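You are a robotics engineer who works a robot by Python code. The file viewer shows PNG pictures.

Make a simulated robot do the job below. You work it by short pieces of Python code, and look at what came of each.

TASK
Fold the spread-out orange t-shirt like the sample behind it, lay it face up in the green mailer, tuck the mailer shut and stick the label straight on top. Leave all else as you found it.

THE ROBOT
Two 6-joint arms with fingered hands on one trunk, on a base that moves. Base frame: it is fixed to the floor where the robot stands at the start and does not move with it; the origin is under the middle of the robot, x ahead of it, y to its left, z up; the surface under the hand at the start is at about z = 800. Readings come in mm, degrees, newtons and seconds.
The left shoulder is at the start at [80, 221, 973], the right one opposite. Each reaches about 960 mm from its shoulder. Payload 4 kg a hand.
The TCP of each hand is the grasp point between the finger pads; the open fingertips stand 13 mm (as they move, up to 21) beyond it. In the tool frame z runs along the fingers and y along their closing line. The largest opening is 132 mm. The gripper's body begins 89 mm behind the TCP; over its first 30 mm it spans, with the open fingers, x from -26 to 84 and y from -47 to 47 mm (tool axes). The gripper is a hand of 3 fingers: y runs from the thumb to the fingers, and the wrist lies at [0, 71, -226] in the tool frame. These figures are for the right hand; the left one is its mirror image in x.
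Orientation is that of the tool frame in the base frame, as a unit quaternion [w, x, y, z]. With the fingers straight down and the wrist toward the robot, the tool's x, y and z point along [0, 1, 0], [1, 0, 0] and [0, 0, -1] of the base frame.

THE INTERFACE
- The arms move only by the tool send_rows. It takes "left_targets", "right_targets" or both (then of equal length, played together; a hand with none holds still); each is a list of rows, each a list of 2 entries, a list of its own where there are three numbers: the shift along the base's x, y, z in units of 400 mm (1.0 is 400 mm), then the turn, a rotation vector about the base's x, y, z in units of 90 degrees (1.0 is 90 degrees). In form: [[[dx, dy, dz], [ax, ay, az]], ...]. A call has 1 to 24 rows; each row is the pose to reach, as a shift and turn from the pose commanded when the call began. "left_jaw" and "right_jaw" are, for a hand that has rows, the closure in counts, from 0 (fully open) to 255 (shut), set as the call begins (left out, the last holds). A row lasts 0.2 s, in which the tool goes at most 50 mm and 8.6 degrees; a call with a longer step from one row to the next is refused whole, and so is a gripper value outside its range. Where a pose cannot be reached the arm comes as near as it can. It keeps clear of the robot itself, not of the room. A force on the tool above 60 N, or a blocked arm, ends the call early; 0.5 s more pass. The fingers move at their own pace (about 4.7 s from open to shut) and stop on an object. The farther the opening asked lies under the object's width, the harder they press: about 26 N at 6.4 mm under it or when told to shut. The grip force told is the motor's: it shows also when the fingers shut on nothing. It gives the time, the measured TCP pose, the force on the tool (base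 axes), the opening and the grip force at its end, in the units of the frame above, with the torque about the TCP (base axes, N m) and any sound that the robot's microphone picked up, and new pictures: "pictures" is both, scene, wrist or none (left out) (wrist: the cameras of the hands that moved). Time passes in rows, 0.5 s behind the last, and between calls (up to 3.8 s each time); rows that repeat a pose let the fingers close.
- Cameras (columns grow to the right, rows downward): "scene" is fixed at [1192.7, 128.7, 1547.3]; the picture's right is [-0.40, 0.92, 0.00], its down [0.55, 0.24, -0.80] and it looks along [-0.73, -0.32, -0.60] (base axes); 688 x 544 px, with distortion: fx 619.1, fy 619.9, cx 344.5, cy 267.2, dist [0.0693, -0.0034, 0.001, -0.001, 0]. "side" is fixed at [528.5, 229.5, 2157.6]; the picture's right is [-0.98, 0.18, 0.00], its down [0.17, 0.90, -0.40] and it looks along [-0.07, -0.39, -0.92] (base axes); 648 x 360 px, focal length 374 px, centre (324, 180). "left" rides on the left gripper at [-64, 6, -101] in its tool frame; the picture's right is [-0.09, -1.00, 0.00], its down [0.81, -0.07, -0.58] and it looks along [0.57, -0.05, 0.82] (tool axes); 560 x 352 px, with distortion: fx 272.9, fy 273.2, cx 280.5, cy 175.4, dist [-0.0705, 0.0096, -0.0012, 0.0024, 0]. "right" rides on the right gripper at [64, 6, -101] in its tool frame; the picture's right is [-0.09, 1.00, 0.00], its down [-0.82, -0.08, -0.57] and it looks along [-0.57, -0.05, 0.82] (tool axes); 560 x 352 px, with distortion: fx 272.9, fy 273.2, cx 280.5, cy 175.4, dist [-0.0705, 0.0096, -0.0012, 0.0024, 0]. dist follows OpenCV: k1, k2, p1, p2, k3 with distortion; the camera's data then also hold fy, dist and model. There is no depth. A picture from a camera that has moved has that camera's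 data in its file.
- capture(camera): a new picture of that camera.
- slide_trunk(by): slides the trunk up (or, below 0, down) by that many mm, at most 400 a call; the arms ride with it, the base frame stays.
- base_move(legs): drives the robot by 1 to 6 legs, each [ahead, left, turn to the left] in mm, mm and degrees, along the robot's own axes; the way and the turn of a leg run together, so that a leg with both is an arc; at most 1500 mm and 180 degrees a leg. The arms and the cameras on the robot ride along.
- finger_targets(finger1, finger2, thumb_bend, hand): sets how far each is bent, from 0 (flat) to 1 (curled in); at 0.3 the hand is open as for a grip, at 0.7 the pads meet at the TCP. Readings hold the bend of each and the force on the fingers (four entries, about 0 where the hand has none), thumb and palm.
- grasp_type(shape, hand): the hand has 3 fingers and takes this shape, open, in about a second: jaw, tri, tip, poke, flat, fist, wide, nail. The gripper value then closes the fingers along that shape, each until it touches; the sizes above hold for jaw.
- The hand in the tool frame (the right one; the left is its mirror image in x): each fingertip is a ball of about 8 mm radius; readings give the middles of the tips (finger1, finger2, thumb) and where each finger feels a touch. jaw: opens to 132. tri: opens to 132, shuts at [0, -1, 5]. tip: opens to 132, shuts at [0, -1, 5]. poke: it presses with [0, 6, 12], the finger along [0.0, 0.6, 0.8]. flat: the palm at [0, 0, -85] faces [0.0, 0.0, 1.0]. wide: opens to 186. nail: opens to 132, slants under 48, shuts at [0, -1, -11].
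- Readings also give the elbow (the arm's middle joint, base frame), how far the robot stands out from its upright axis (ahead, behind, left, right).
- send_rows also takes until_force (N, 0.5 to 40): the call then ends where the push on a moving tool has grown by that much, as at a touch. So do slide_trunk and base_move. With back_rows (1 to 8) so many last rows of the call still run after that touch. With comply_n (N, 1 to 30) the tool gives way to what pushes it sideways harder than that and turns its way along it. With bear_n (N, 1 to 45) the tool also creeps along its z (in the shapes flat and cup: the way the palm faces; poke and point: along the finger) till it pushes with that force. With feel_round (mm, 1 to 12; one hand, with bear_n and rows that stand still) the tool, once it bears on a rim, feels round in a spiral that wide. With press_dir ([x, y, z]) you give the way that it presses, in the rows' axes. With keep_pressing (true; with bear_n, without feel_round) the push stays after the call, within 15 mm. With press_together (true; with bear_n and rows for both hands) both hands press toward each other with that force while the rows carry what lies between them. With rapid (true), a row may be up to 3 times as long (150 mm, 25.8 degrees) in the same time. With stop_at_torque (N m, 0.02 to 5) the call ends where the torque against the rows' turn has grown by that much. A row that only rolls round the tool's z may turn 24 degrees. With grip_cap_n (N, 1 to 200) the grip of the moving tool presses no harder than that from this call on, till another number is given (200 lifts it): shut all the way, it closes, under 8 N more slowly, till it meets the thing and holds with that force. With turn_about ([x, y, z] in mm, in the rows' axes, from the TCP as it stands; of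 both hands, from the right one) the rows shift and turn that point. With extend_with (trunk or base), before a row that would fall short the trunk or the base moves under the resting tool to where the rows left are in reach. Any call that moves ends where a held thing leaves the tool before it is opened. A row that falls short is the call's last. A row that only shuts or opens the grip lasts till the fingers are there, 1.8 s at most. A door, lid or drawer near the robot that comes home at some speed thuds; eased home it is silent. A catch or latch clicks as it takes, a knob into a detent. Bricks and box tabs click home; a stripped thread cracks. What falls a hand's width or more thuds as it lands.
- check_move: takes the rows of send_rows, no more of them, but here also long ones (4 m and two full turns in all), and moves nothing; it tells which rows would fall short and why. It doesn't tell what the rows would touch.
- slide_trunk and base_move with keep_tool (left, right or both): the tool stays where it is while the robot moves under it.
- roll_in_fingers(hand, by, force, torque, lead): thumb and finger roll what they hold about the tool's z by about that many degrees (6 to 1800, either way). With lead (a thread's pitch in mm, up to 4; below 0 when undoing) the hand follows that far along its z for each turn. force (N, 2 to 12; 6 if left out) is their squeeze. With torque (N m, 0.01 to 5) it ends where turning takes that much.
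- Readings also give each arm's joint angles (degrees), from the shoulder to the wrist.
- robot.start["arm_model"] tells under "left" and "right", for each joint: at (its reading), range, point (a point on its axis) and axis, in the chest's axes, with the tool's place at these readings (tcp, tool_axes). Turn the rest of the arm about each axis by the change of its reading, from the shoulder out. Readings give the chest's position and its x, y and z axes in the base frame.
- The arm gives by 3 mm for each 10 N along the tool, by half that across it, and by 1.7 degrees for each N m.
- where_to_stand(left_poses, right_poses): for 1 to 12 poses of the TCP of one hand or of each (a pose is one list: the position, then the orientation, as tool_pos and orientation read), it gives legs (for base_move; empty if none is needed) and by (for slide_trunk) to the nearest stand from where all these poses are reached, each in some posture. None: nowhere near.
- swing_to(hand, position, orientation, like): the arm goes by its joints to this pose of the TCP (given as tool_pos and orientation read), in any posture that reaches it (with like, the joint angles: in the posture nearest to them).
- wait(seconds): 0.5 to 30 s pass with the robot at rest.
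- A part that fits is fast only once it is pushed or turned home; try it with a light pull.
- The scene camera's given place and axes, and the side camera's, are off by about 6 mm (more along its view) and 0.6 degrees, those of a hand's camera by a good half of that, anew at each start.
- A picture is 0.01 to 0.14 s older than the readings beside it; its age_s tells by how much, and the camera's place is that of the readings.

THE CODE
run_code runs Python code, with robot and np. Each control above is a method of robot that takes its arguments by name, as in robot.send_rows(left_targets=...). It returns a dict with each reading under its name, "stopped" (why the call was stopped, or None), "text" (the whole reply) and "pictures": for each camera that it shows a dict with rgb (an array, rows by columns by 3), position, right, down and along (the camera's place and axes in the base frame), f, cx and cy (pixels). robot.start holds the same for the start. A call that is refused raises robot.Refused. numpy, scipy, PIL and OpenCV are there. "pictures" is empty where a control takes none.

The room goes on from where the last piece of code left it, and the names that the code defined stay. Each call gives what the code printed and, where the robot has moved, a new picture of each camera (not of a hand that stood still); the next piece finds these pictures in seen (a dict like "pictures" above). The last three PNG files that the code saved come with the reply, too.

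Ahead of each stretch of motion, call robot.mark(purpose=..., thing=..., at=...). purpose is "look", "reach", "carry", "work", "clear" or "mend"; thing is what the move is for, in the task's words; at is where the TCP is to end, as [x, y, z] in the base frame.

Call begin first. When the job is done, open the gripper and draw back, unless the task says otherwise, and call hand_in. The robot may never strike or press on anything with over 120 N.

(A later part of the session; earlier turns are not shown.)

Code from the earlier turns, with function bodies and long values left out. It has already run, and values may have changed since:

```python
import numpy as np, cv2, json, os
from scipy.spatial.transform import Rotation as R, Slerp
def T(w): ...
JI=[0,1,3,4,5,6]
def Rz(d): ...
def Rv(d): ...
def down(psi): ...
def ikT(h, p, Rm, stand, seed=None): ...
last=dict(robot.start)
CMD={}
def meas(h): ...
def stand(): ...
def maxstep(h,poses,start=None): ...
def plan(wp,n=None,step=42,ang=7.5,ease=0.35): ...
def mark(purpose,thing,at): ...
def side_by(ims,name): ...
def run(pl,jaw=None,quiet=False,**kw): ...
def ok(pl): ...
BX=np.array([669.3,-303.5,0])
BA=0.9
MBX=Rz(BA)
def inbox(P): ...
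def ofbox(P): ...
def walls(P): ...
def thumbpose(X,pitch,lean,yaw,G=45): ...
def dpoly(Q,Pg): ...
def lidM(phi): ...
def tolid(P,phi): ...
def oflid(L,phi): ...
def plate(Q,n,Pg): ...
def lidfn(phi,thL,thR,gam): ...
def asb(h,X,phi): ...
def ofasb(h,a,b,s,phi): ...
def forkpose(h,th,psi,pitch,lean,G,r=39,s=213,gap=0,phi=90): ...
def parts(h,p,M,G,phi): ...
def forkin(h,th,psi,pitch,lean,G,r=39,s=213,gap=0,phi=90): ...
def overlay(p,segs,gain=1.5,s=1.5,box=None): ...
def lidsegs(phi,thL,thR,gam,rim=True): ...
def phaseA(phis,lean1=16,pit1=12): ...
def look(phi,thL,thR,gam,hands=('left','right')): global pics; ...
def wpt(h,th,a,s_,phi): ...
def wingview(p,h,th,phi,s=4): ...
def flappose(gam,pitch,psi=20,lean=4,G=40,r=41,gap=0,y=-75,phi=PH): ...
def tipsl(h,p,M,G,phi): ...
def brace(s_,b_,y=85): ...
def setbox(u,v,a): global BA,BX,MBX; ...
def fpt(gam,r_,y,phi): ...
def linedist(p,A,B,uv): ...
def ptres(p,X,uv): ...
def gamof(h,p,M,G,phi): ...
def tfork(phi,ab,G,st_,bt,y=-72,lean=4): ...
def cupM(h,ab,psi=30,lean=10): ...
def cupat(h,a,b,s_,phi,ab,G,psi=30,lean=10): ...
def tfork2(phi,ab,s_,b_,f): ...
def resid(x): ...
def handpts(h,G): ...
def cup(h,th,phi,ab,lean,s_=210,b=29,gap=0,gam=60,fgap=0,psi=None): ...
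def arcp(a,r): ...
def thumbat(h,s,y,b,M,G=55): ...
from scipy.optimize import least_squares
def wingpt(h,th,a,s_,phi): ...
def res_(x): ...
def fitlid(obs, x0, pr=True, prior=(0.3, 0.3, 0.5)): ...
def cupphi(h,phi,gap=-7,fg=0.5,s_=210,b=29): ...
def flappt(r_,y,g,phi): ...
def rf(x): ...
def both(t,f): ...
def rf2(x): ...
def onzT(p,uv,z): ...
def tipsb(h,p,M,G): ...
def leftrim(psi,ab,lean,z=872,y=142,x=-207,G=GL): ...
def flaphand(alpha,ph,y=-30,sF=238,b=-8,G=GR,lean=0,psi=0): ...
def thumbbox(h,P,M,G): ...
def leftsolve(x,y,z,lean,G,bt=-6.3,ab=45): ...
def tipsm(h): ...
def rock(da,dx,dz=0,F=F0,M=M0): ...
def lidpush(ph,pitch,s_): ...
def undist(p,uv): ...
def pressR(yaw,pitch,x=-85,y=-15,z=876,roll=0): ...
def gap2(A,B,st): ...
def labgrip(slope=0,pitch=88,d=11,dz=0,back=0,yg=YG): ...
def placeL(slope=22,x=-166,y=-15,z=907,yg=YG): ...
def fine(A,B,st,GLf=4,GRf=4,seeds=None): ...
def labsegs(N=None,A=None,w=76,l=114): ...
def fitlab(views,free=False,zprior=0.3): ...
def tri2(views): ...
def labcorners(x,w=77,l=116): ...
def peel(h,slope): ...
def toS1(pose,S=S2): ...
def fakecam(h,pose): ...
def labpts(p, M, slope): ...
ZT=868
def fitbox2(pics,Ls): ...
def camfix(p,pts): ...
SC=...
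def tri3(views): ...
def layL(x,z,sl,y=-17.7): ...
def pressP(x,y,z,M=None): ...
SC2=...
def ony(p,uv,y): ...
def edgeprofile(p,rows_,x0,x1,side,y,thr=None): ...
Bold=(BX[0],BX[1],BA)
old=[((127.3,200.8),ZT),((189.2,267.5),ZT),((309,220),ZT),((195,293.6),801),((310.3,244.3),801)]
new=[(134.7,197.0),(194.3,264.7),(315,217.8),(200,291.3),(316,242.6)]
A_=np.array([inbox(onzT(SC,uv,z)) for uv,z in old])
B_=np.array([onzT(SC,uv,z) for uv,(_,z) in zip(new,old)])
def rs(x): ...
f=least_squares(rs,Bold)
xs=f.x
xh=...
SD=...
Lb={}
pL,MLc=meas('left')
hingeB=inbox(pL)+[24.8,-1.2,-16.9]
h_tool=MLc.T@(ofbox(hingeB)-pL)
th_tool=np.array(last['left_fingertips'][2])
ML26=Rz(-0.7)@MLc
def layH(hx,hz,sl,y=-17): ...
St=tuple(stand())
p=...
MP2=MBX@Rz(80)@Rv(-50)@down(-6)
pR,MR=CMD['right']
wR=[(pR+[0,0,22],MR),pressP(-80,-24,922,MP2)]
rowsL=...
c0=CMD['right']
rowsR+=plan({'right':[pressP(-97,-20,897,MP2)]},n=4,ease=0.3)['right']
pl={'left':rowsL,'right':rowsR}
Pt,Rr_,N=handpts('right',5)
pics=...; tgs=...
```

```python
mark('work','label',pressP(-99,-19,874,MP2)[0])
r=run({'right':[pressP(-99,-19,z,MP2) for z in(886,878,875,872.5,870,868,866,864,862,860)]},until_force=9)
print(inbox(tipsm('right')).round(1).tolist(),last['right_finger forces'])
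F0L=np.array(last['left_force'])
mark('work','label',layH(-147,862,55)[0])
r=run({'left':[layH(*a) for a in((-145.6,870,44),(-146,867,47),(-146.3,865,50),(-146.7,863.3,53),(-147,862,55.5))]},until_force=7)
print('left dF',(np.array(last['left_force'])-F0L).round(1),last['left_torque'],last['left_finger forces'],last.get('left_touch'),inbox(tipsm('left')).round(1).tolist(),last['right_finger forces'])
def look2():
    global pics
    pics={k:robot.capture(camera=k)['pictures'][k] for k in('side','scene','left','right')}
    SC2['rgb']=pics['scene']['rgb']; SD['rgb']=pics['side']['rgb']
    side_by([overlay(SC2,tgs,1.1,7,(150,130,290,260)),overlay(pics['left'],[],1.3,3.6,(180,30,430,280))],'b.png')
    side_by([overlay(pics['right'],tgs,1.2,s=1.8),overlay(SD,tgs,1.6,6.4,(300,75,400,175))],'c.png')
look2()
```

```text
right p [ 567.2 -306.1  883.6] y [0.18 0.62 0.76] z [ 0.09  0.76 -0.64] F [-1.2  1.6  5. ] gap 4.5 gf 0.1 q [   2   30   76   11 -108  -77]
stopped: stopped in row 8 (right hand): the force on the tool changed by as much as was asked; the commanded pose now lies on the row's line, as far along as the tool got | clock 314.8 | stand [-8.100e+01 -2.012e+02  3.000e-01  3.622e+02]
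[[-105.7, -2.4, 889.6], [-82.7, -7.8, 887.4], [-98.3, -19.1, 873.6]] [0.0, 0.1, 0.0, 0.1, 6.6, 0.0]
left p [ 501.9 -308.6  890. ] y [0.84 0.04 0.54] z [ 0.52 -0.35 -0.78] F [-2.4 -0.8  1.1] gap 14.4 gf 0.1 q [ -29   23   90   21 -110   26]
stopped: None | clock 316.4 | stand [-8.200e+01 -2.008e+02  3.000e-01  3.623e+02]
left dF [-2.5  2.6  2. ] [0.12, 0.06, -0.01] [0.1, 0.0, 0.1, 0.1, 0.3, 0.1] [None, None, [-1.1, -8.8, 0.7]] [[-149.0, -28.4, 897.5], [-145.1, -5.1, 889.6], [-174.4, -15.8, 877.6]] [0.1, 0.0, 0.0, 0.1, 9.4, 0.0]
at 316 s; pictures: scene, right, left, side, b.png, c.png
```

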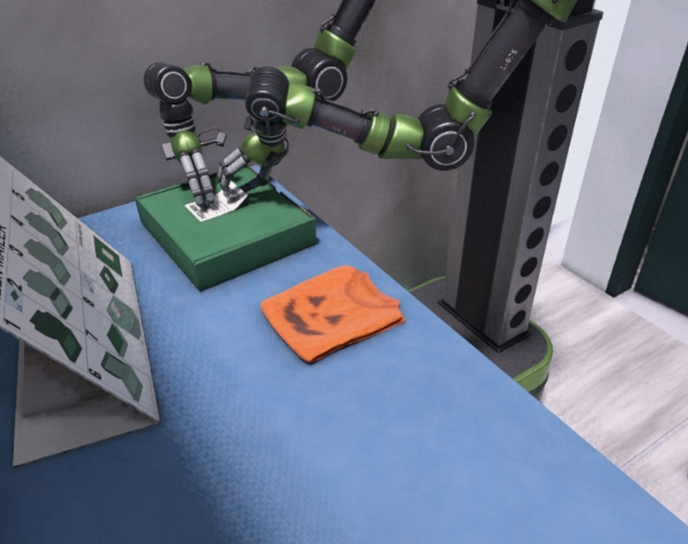

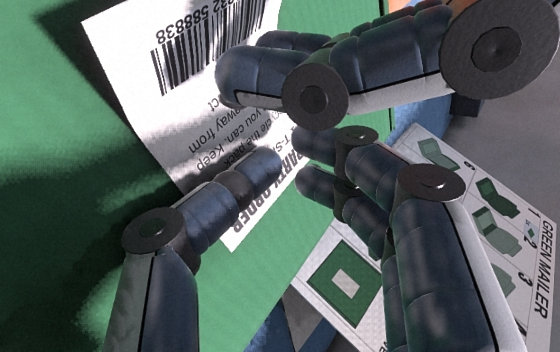

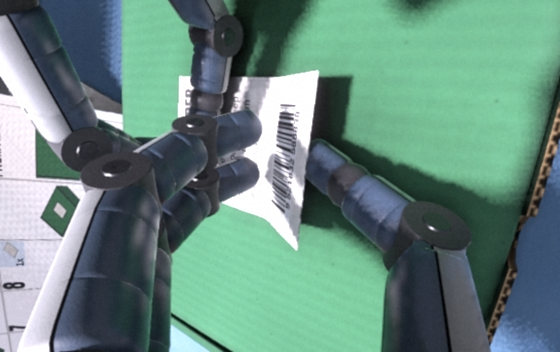

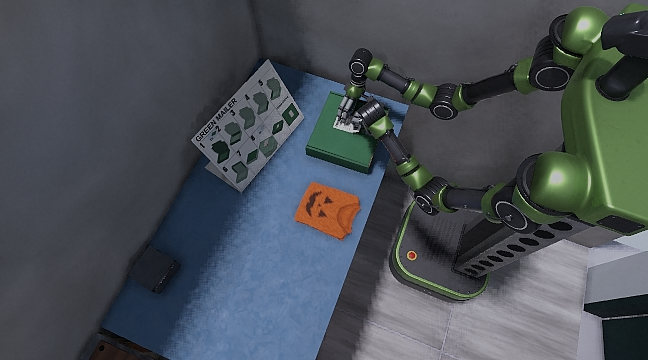

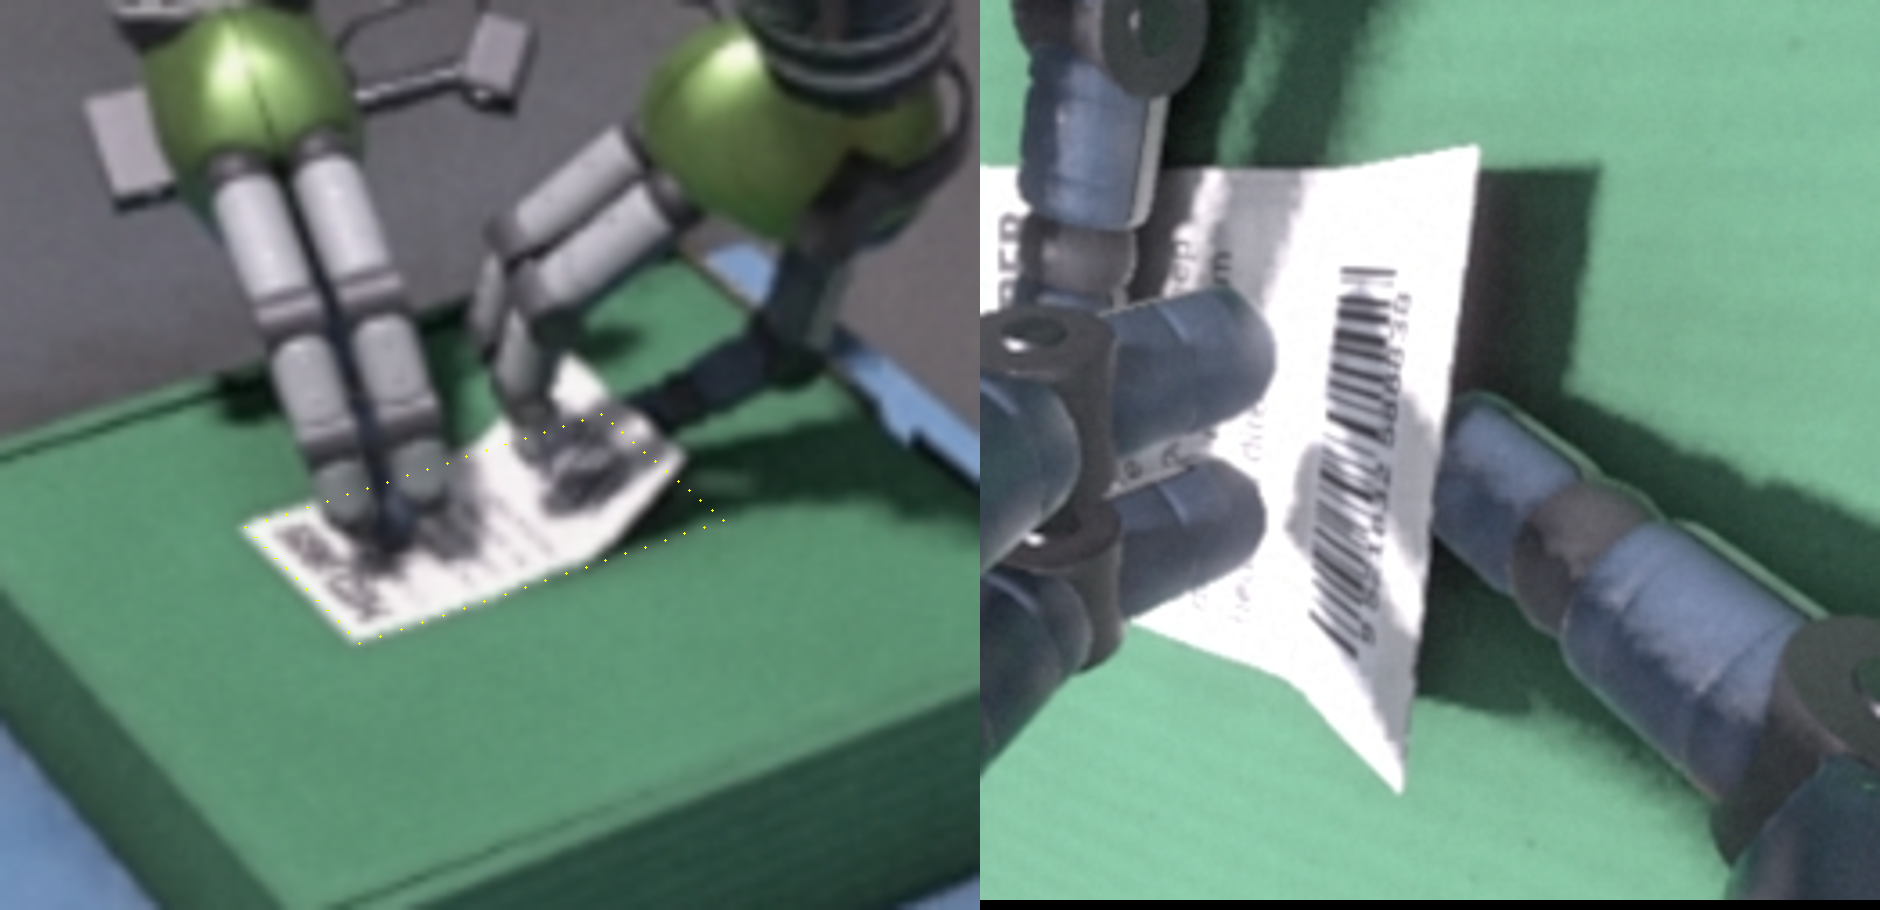

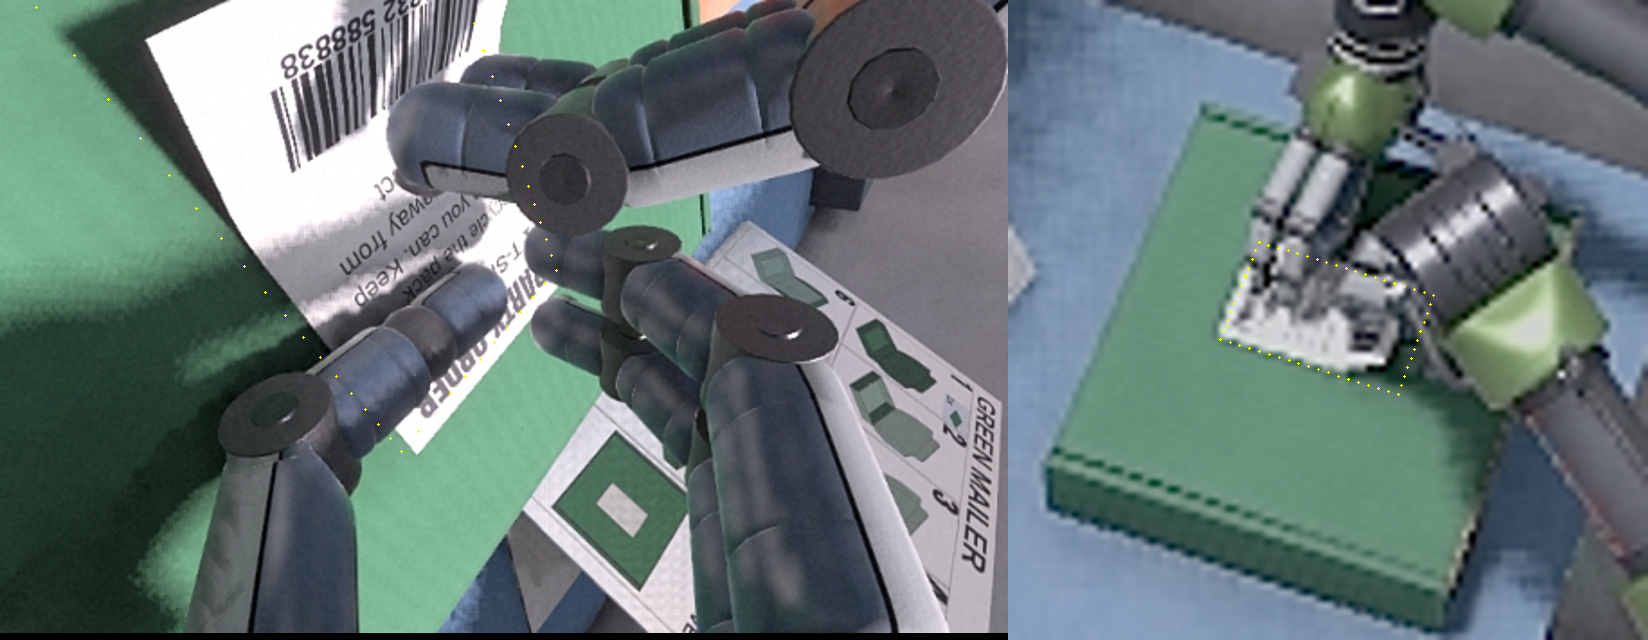

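```python
pL,MLp=CMD['left']
mark('work','label',pL+MBX@[-30,0,2])
r=run({'left':[(pL+MBX@[-d,0,0.06*d],MLp) for d in(3,6,8.5,11,13.5,16,19,23,28)]},until_force=11)
print('left dF',T(np.array(last['left_force'])-F0L).round(1),last['left_torque'],last['left_finger forces'],last.get('left_touch'),inbox(tipsm('left')).round(1).tolist(),last['right_finger forces'],T(np.array(last['right_force'])).round(1))
print([l for l in r['text'].split('\n') if not l.startswith(('left_','right_'))][:3])
look2()
```

```text
left p [ 475.5 -310.   891.2] y [0.84 0.04 0.54] z [ 0.52 -0.35 -0.78] F [ 1.3 -0.  -0.2] gap 13.8 gf 0.1 q [ -31   20   95   21 -112   28]
stopped: None | clock 319.4 | stand [-8.160e+01 -2.007e+02  3.000e-01  3.623e+02]
left dF [0.2 1.6 0.7] [0.13, 0.16, -0.07] [0.0, 0.0, 0.0, 0.1, 0.0, 0.1] [None, None, [-1.1, -8.8, 0.7]] [[-175.4, -28.4, 898.7], [-171.5, -5.1, 890.8], [-200.7, -15.8, 878.7]] [0.1, 0.1, 0.0, 0.0, 11.0, 0.1] [-0.9  2.7  9.3]
['clock: 319.4', "left joints allow a turn about the tool's z of: [10.0, -140.0]", 'trunk travel left (down, up): [-588.0, 252.0]']
at 319 s; pictures: scene, left, side, b.png, c.png
```

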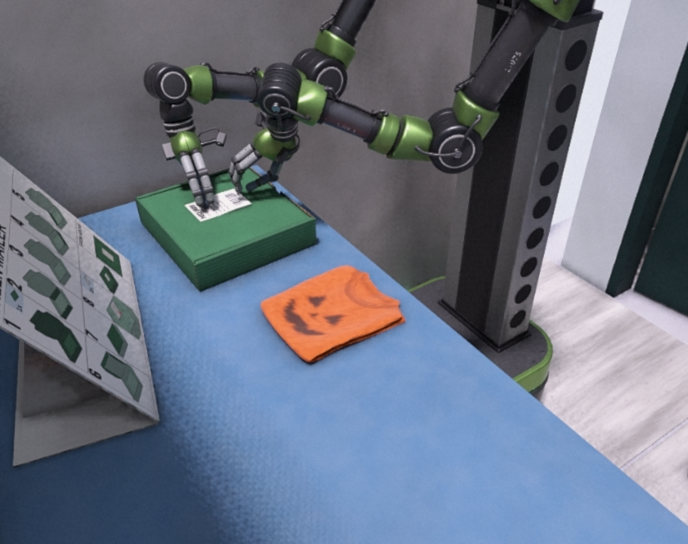

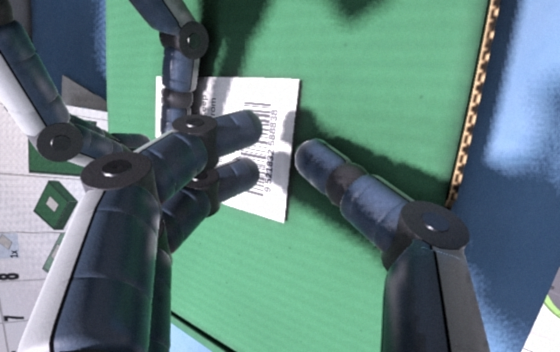

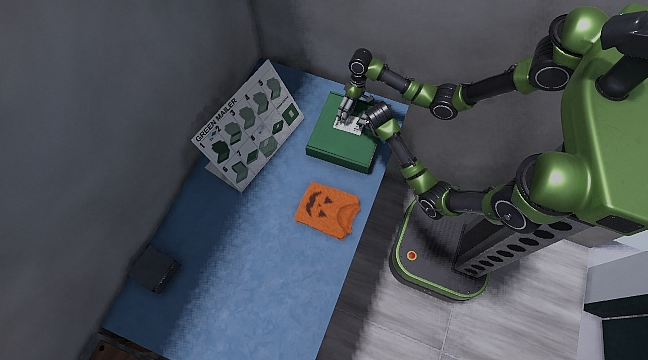

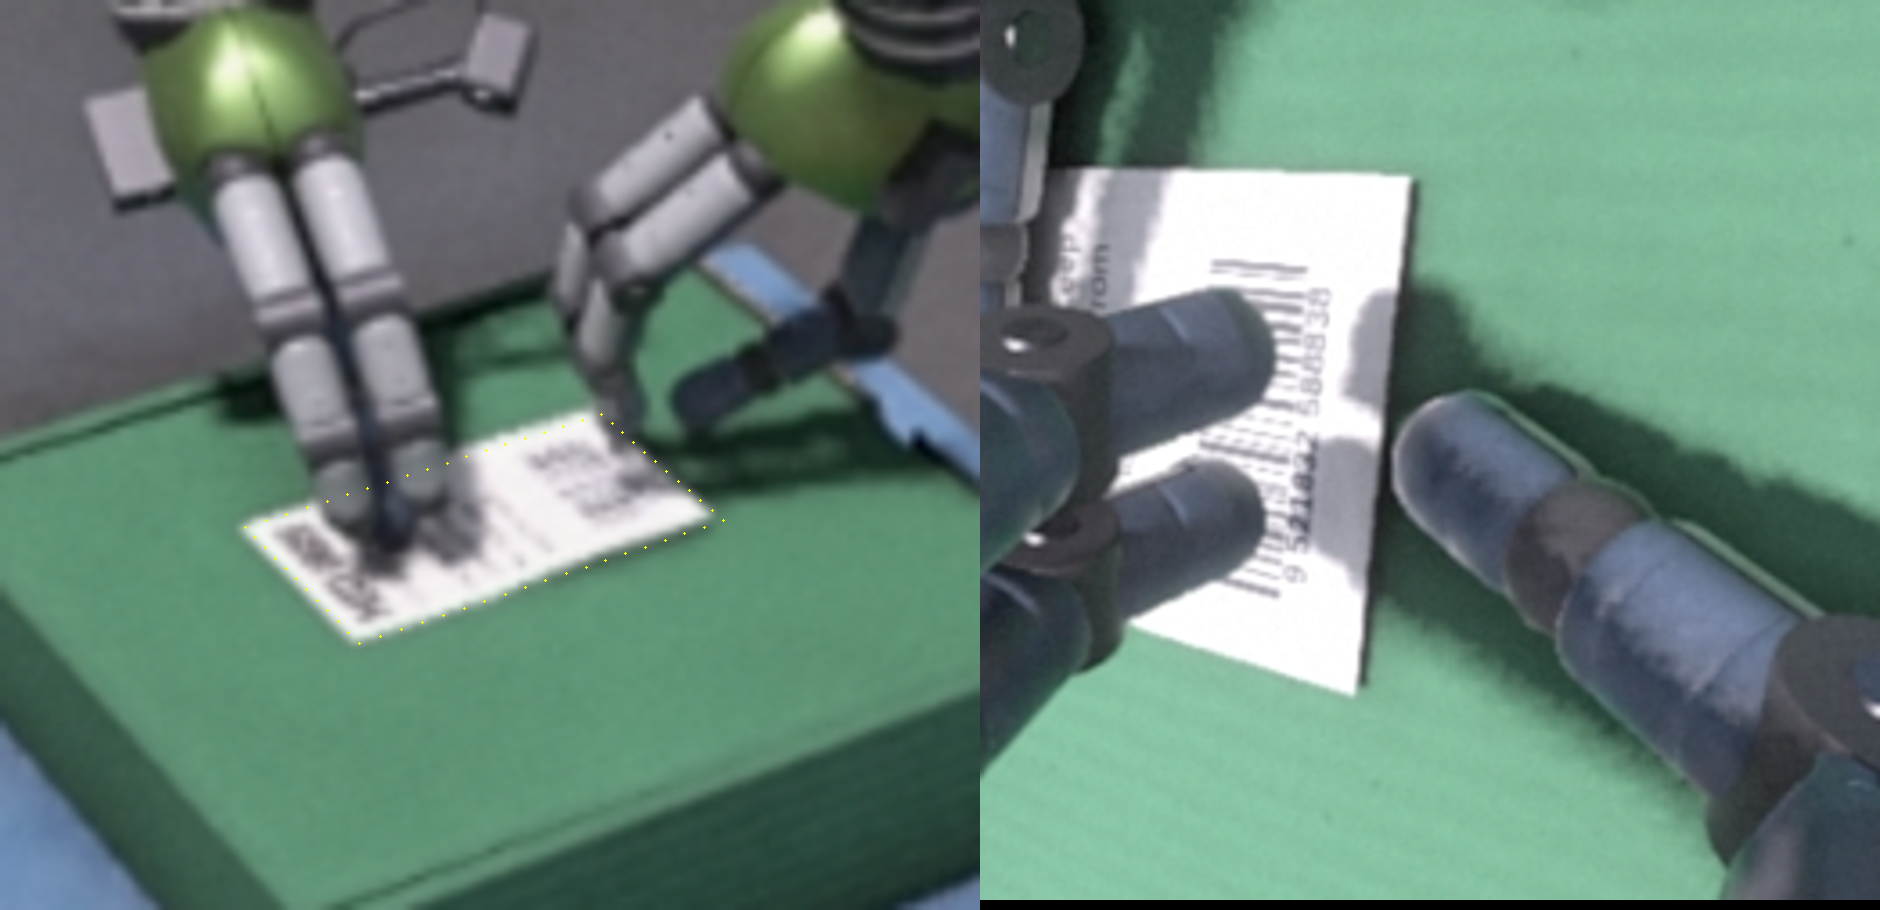

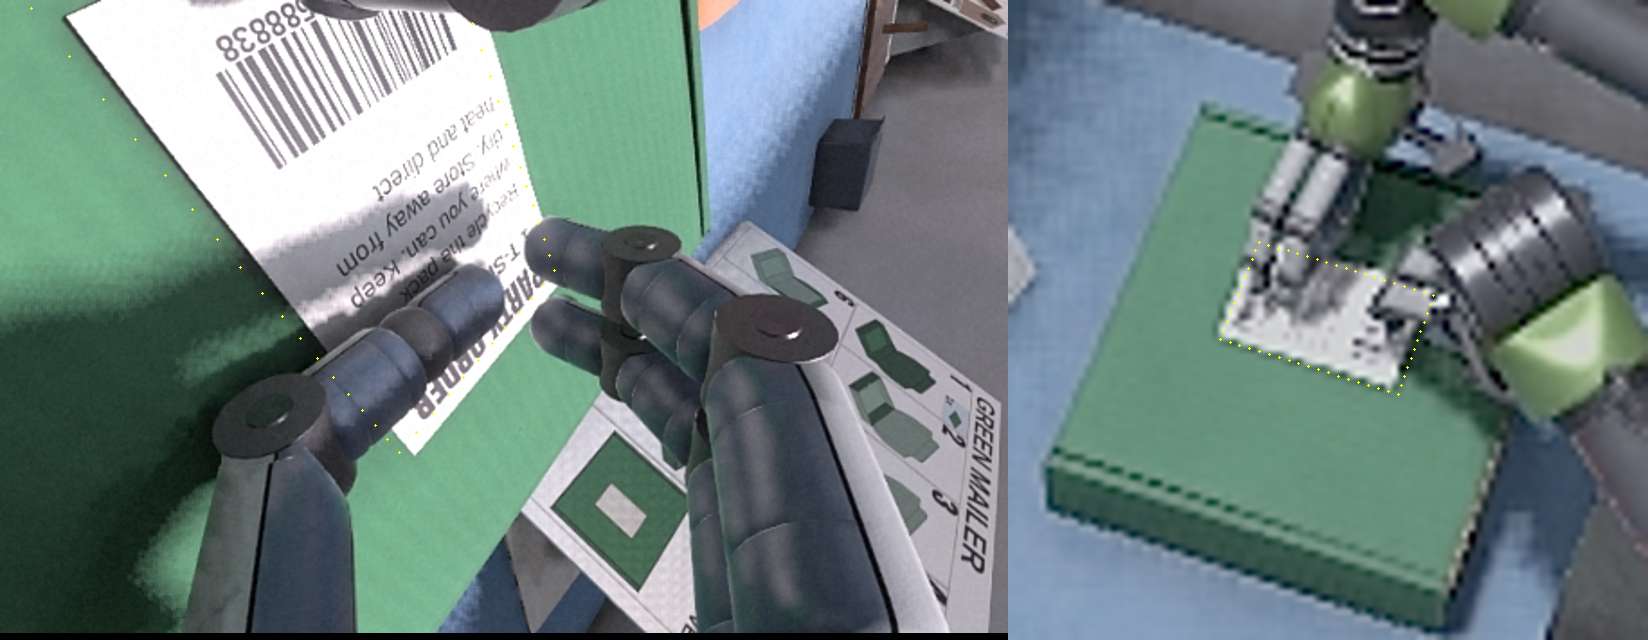

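```python
pL,MLp=CMD['left']; St=tuple(stand())
MH=MBX@Rz(-12)@MBX.T@layH(0,0,38)[1]
def holdL(z,x=-222,y=88,M=MH): return ofbox((x,y,z))-M@th_tool,M
plL=plan({'left':[holdL(889,-210,30,R.from_matrix([MLp,MH]).mean().as_matrix()),holdL(878)]},n=5)
MW=MBX@Rz(82)@Rv(-48)@down(10)
for x_,y_ in((-181,-17),(-181,-43),(-76,-43),(-76,9),(-181,9)): print(fine(holdL(872),pressP(x_,y_,874,MW),St,14,5))
for p,M in plL['left']: print(fine((p,M),CMD['right'],St,14,5)[:3],inbox(p+M@th_tool).round())
Pt,Rr_,N=handpts('left',14); low=(holdL(872)[0]+Pt@MH.T)[:,2]-Rr_; print(sorted(zip(low.round(1),N))[:12:2], low[N.index('tp')].round(1))
```

```text
(57, 'f1d', 'f1d', 'room', 81, {'left': ([-21, 2, 114, 15, -105, 1], 0, 10, [345, -109, 1077]), 'right': ([1, 15, 99, 8, -107, -90], 0, 8, [459, -427, 1088])})
(83, 'f1d', 'f1d', 'room', 55, {'left': ([-21, 2, 114, 15, -105, 1], 0, 10, [345, -109, 1077]), 'right': ([4, 15, 99, 9, -107, -93], 0, 8, [460, -453, 1088])})
(136, 'f1d', 'f1d', 'room', 61, {'left': ([-21, 2, 114, 15, -105, 1], 0, 10, [345, -109, 1077]), 'right': ([3, 31, 74, 8, -98, -93], 0, 17, [565, -447, 1088])})
(108, 'f2d', 'f1d', 'room', 97, {'left': ([-21, 2, 114, 15, -105, 1], 0, 10, [345, -109, 1077]), 'right': ([-2, 31, 75, 8, -98, -88], 0, 17, [562, -395, 1088])})
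(32, 'f1d', 'f1d', 'room', 97, {'left': ([-21, 2, 114, 15, -105, 1], 0, 10, [345, -109, 1077]), 'right': ([-2, 15, 99, 8, -106, -87], 0, 9, [458, -401, 1088])})
(44, 'f1m', 'cam') [-203.   -4.  884.]
(60, 'f2d', 'f1d') [-207.   17.  888.]
(78, 'f1d', 'f1d') [-213.   44.  888.]
(95, 'f1d', 'f1d') [-218.   70.  883.]
(108, 'f1d', 'f1d') [-222.   88.  878.]
[(np.float64(864.0), 'td'), (np.float64(867.3), 'td'), (np.float64(870.2), 'td'), (np.float64(872.7), 'td'), (np.float64(875.2), 'td'), (np.float64(883.8), 'tp')] 875.2
at 319 s; pictures: none, as the robot has not moved
```

```python
mark('reach','mailer',holdL(872)[0])
r=run(plL,quiet=True)
r=run({'left':[holdL(z) for z in(875,872.5,870,868,866,864,862,860,858)]},until_force=9)
print(last['left_finger forces'],inbox(tipsm('left'))[2].round(1))
pR,MRr=CMD['right']; zR=inbox(pR+MRr@[0,-11.5,4])[2]; print(zR)
def wipe(pts,M,step=13):
    p0,M0=CMD['right']; b0=inbox(p0+M0@[0,-11.5,4]); P_=np.array([b0[:2]]+list(pts),float)
    L_=np.r_[0,np.cumsum(np.linalg.norm(np.diff(P_,axis=0),axis=1))]; n=int(np.ceil(L_[-1]/step)); out=[]
    rv=R.from_matrix(M@M0.T).as_rotvec()
    for k in range(1,n+1):
        s_=L_[-1]*k/n; x_,y_=np.interp(s_,L_,P_[:,0]),np.interp(s_,L_,P_[:,1])
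        out.append(pressP(x_,y_,b0[2]+0.016*(x_-b0[0]),R.from_rotvec(rv*min(1,k/4)).as_matrix()@M0))
    return {'right':out}
pl=wipe([(-181,-17)],MW,step=11); print(maxstep('right',pl['right']))
mark('work','label',pl['right'][-1][0])
r=run(pl,bear_n=8,press_dir=[0,0,-1])
print(inbox(tipsm('right')).round(1).tolist(),last['right_finger forces'],last['left_finger forces'])
look2()
```

```text
left p [ 445.4 -207.8  885.6] y [ 0.64 -0.1   0.76] z [ 0.64 -0.48 -0.6 ] F [ 2.1 -1.1  2.8] gap 13.5 gf 0.1 q [ -20    1  114   15 -104    1]
stopped: stopped in row 7 (left hand): the force on the tool changed by as much as was asked; the commanded pose now lies on the row's line, as far along as the tool got | clock 322.9 | stand [-8.210e+01 -2.003e+02  3.000e-01  3.621e+02]
[0.0, 0.0, 0.1, 0.0, 4.0, 0.0] [-221.2   88.6  870.4]
872.2784814884797
0.516322516826741
right p [ 484.4 -306.7  883.4] y [-0.12  0.67  0.73] z [ 0.07  0.74 -0.67] F [2.  1.1 5.2] gap 5.7 gf 0.0 q [   1   14   99    8 -106  -90]
stopped: None | clock 325.2 | stand [-8.200e+01 -2.006e+02  3.000e-01  3.623e+02]
[[-191.9, -0.8, 886.4], [-168.4, -1.0, 889.4], [-178.8, -16.2, 872.5]] [0.0, 0.0, 0.0, 0.1, 6.4, 0.0] [0.0, 0.0, 0.0, 0.0, 5.8, 0.0]
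at 325 s; pictures: scene, right, left, side, b.png, c.png
```

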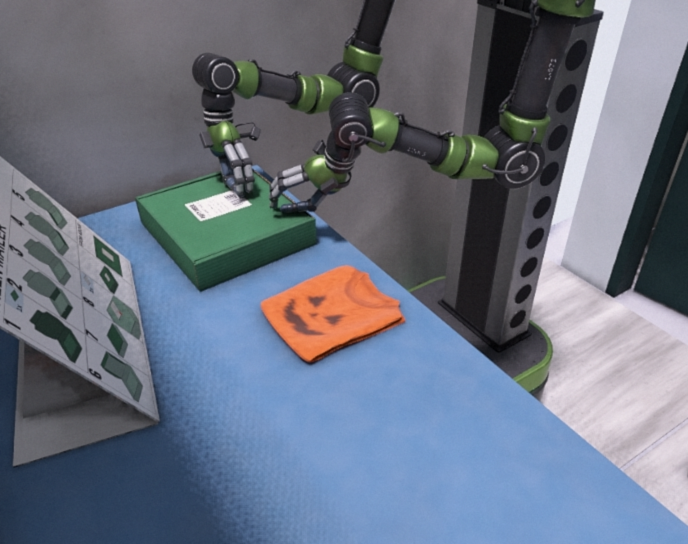

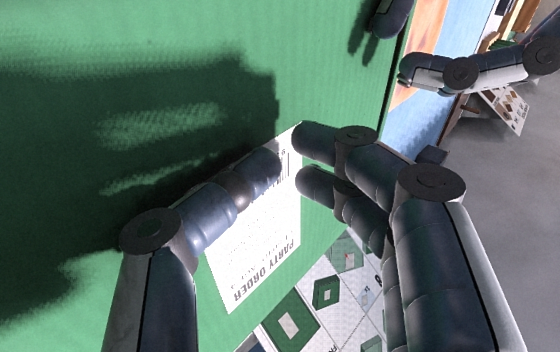

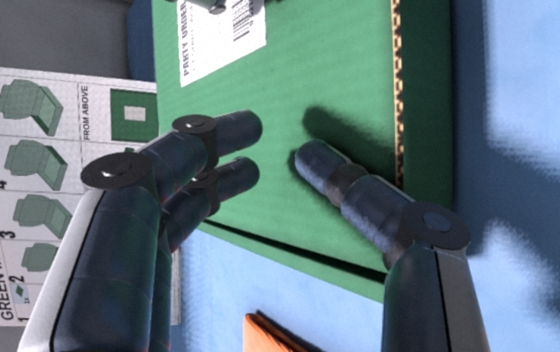

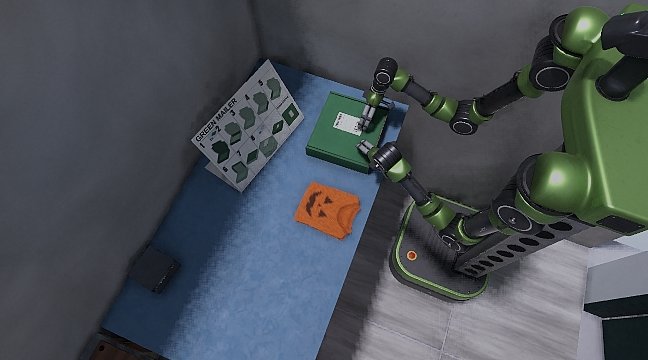

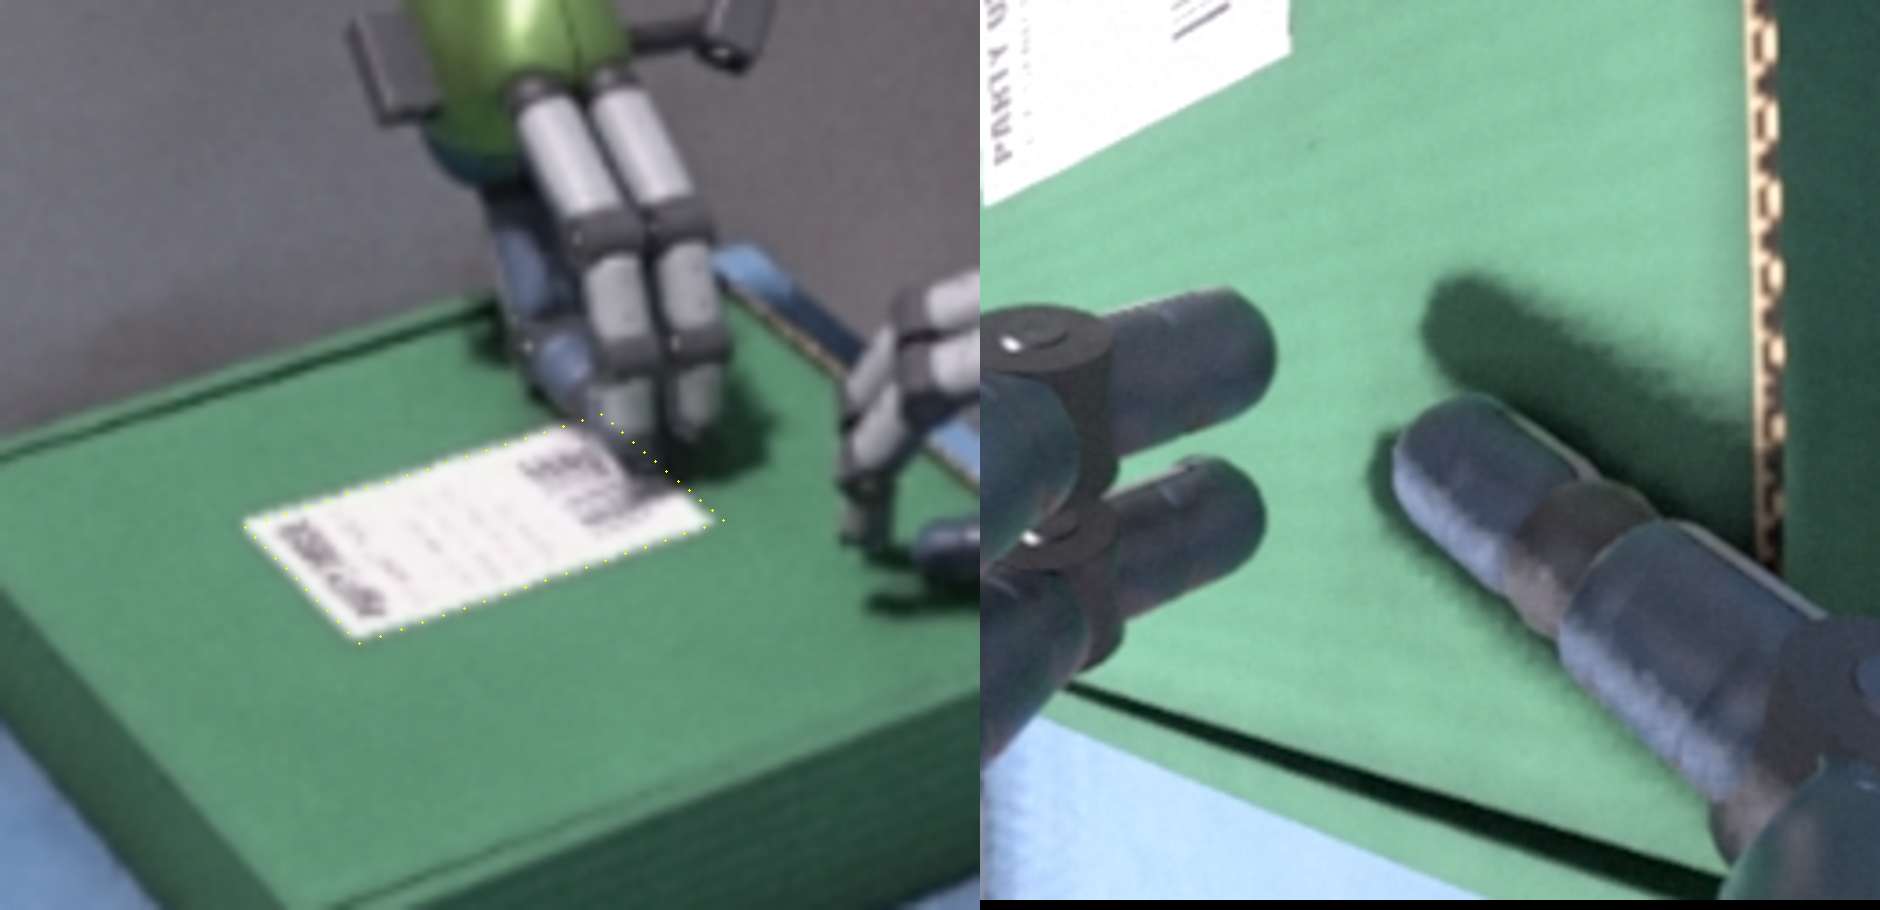

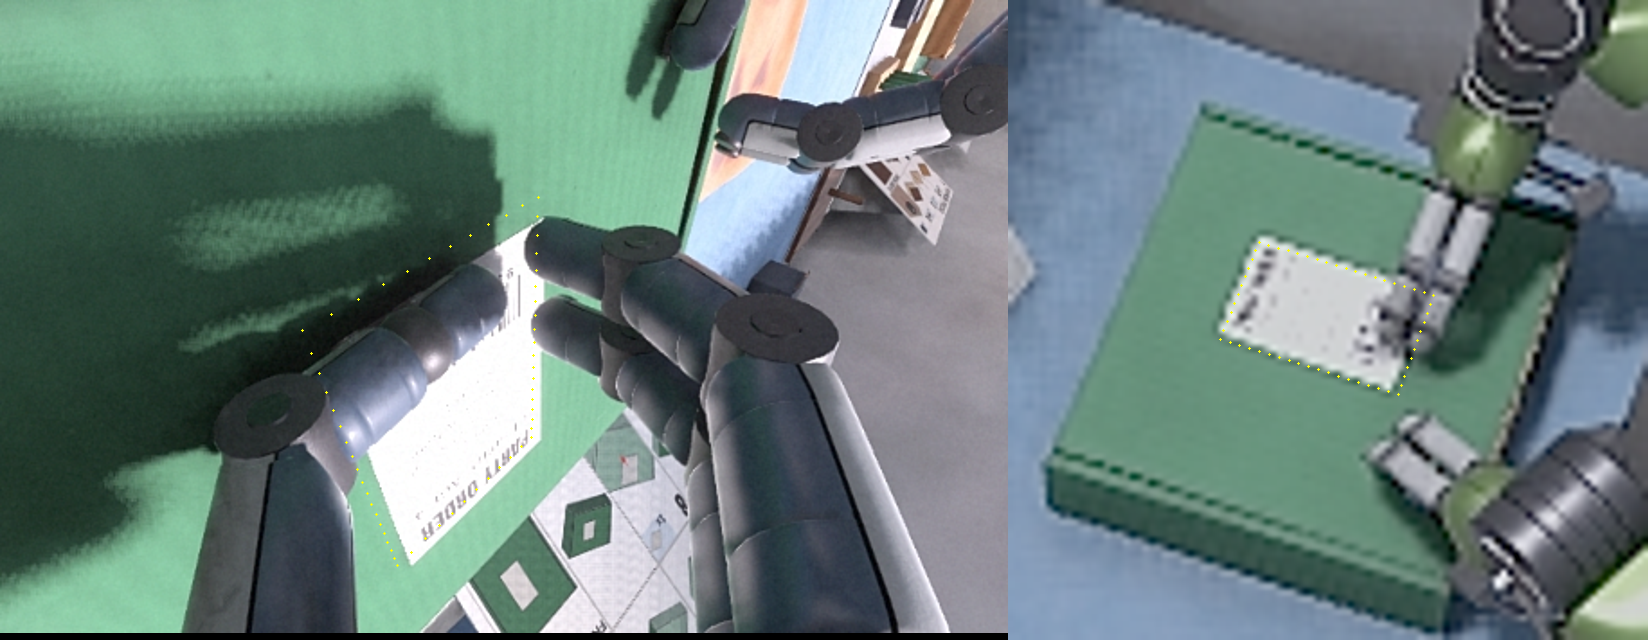

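```python
pl=wipe([(-176,-41),(-168,-43),(-85,-43),(-78,-36),(-78,3),(-85,10),(-176,10)],MW,step=13); print(len(pl['right']),maxstep('right',pl['right']))
mark('work','label',pl['right'][-1][0])
r=run(pl,bear_n=9,press_dir=[0,0,-1])
print(inbox(tipsm('right')).round(1).tolist(),last['right_finger forces'],last['left_finger forces'])
look2()
```

```text
21 0.25879981413498526
right p [ 485.1 -280.4  884.3] y [-0.12  0.67  0.73] z [ 0.06  0.74 -0.67] F [2.7 1.2 4.9] gap 5.7 gf 0.0 q [  -2   15   98    8 -106  -87]
stopped: None | clock 330.0 | stand [-8.220e+01 -2.005e+02  3.000e-01  3.623e+02]
[[-189.8, 25.4, 887.4], [-166.3, 25.3, 890.2], [-176.4, 9.5, 872.3]] [0.1, 0.0, 0.0, 0.1, 6.4, 0.0] [0.0, 0.1, 0.1, 0.0, 6.1, 0.0]
at 330 s; pictures: scene, right, side, b.png, c.png
```

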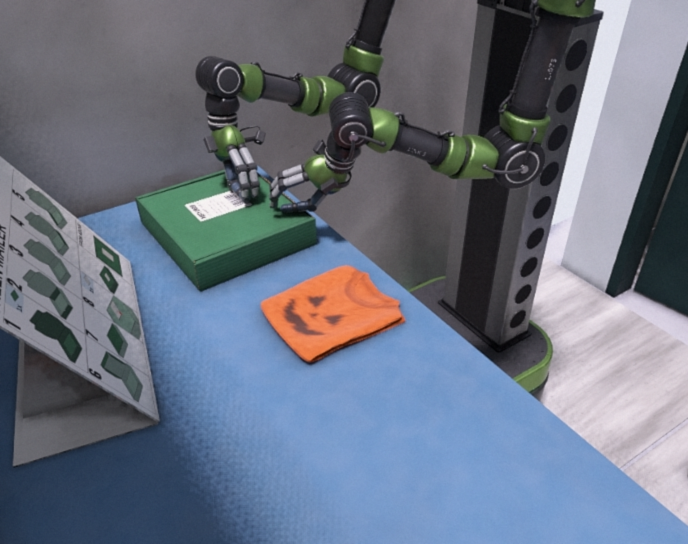

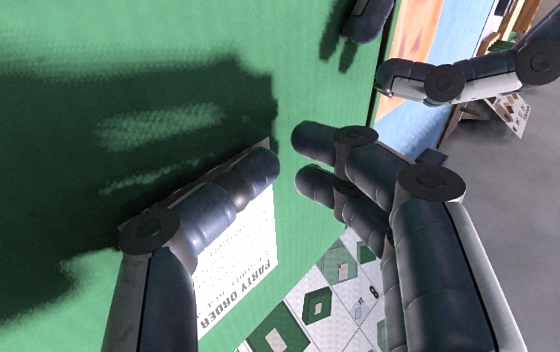

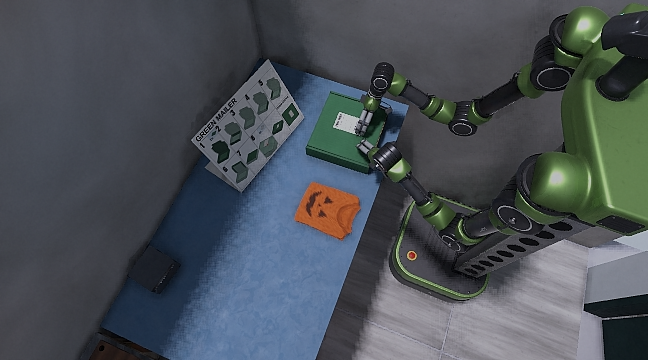

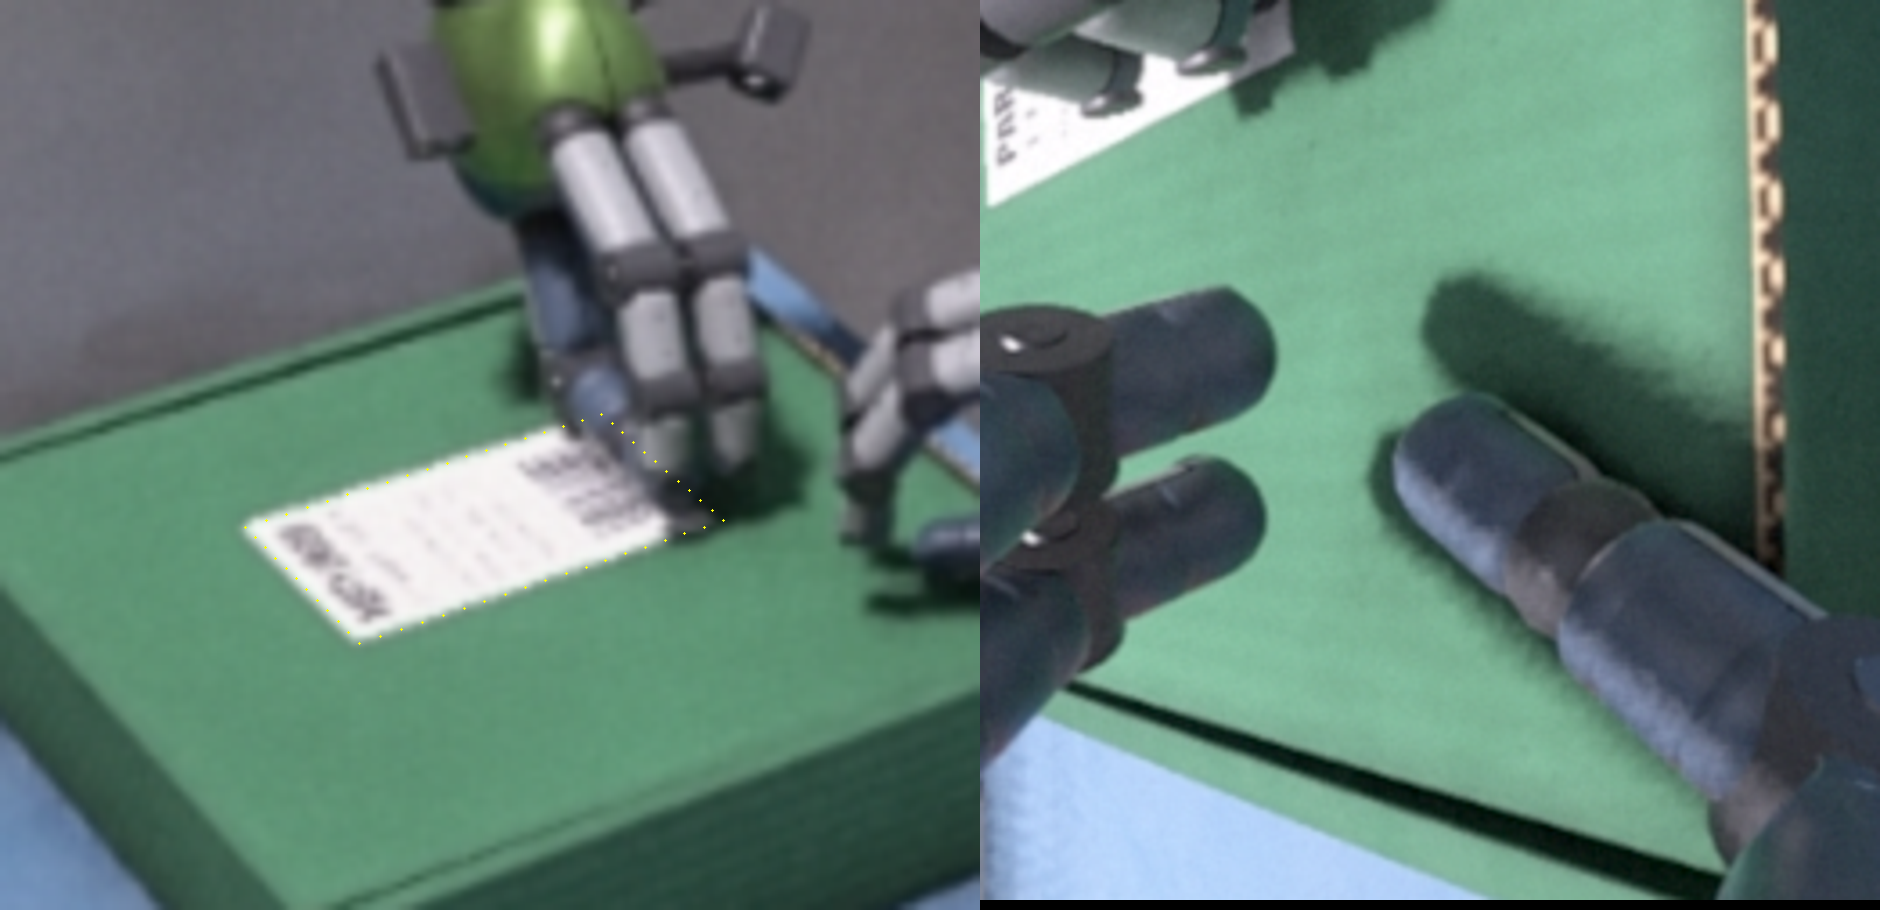

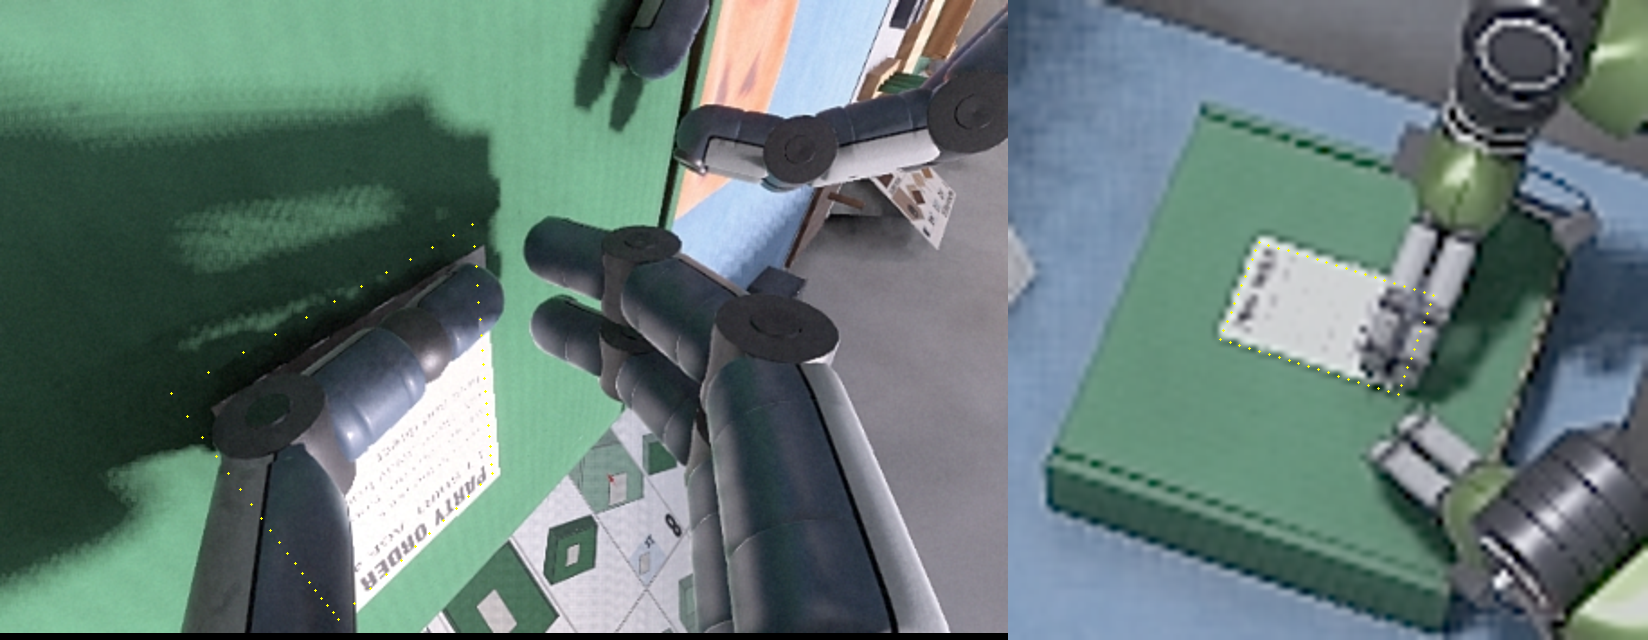

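```python
St=tuple(stand())
eR=(np.array([430,-385,1040.]),Rz(25)@Rv(-72)@down(0)); eL=(np.array([430,-40,1040.]),Rz(-15)@Rv(-72)@down(0))
pR,MR=CMD['right']; pL,ML=CMD['left']
pl=plan({'right':[(pR+[0,-6,36],MBX@Rz(74)@Rv(-53)@down(10)),eR],'left':[(pL+[0,12,36],Rv(-5)@ML),eL]},ease=0.15)
for i in range(len(pl['left'])):
    G=min(132,14+5.6*(i+2)); o=fine(pl['left'][i],pl['right'][i],St,G,G)
    lows=[round(((p+handpts(h,G)[0]@M.T)[:,2]-handpts(h,G)[1]).min()) for h in pl for p,M in[pl[h][i]]]
    print(i,o[0],'room',o[4],o[5]['left'][1:3],o[5]['right'][1:3],lows)
print(fine(eL,eR,St,132,132))
if ok(pl):
    mark('clear','mailer',eR[0])
    r=run(pl,jaw={'left':0,'right':0})
```

```text
0 33 room 94 (0, 10) (0, 7) [880, 877]
1 43 room 86 (0, 10) (0, 6) [897, 893]
2 58 room 78 (0, 9) (0, 5) [913, 908]
3 79 room 70 (0, 9) (0, 4) [931, 924]
4 107 room 63 (0, 8) (0, 3) [947, 940]
5 139 room 57 (0, 8) (0, 3) [961, 954]
6 175 room 52 (0, 8) (0, 4) [972, 966]
7 200 room 48 (0, 7) (0, 4) [980, 975]
8 223 room 45 (0, 5) (0, 6) [984, 981]
9 248 room 41 (0, 3) (0, 5) [985, 985]
(248, 'cam', 'cam', 'room', 41, {'left': ([-3, -9, 144, 7, -104, -9], 0, 3, [244, 10, 1177]), 'right': ([10, -7, 142, 19, -108, -25], 0, 5, [255, -466, 1177])})
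right p [ 429.1 -384.3 1037.5] y [0.28 0.12 0.95] z [ 0.86  0.4  -0.31] F [-1.   2.9 -2.6] gap 131.7 gf 0.0 q [  11   -8  142   19 -106  -25]
left p [ 430.1  -40.3 1038.5] y [ 0.3  -0.08  0.95] z [ 0.92 -0.25 -0.31] F [ 2.2 -1.9 -0.8] gap 131.7 gf 0.1 q [  -3   -9  144    7 -103  -10]
stopped: None | clock 332.6 | stand [-8.230e+01 -2.005e+02  3.000e-01  3.622e+02]
at 333 s; pictures: scene, right, left, side
```

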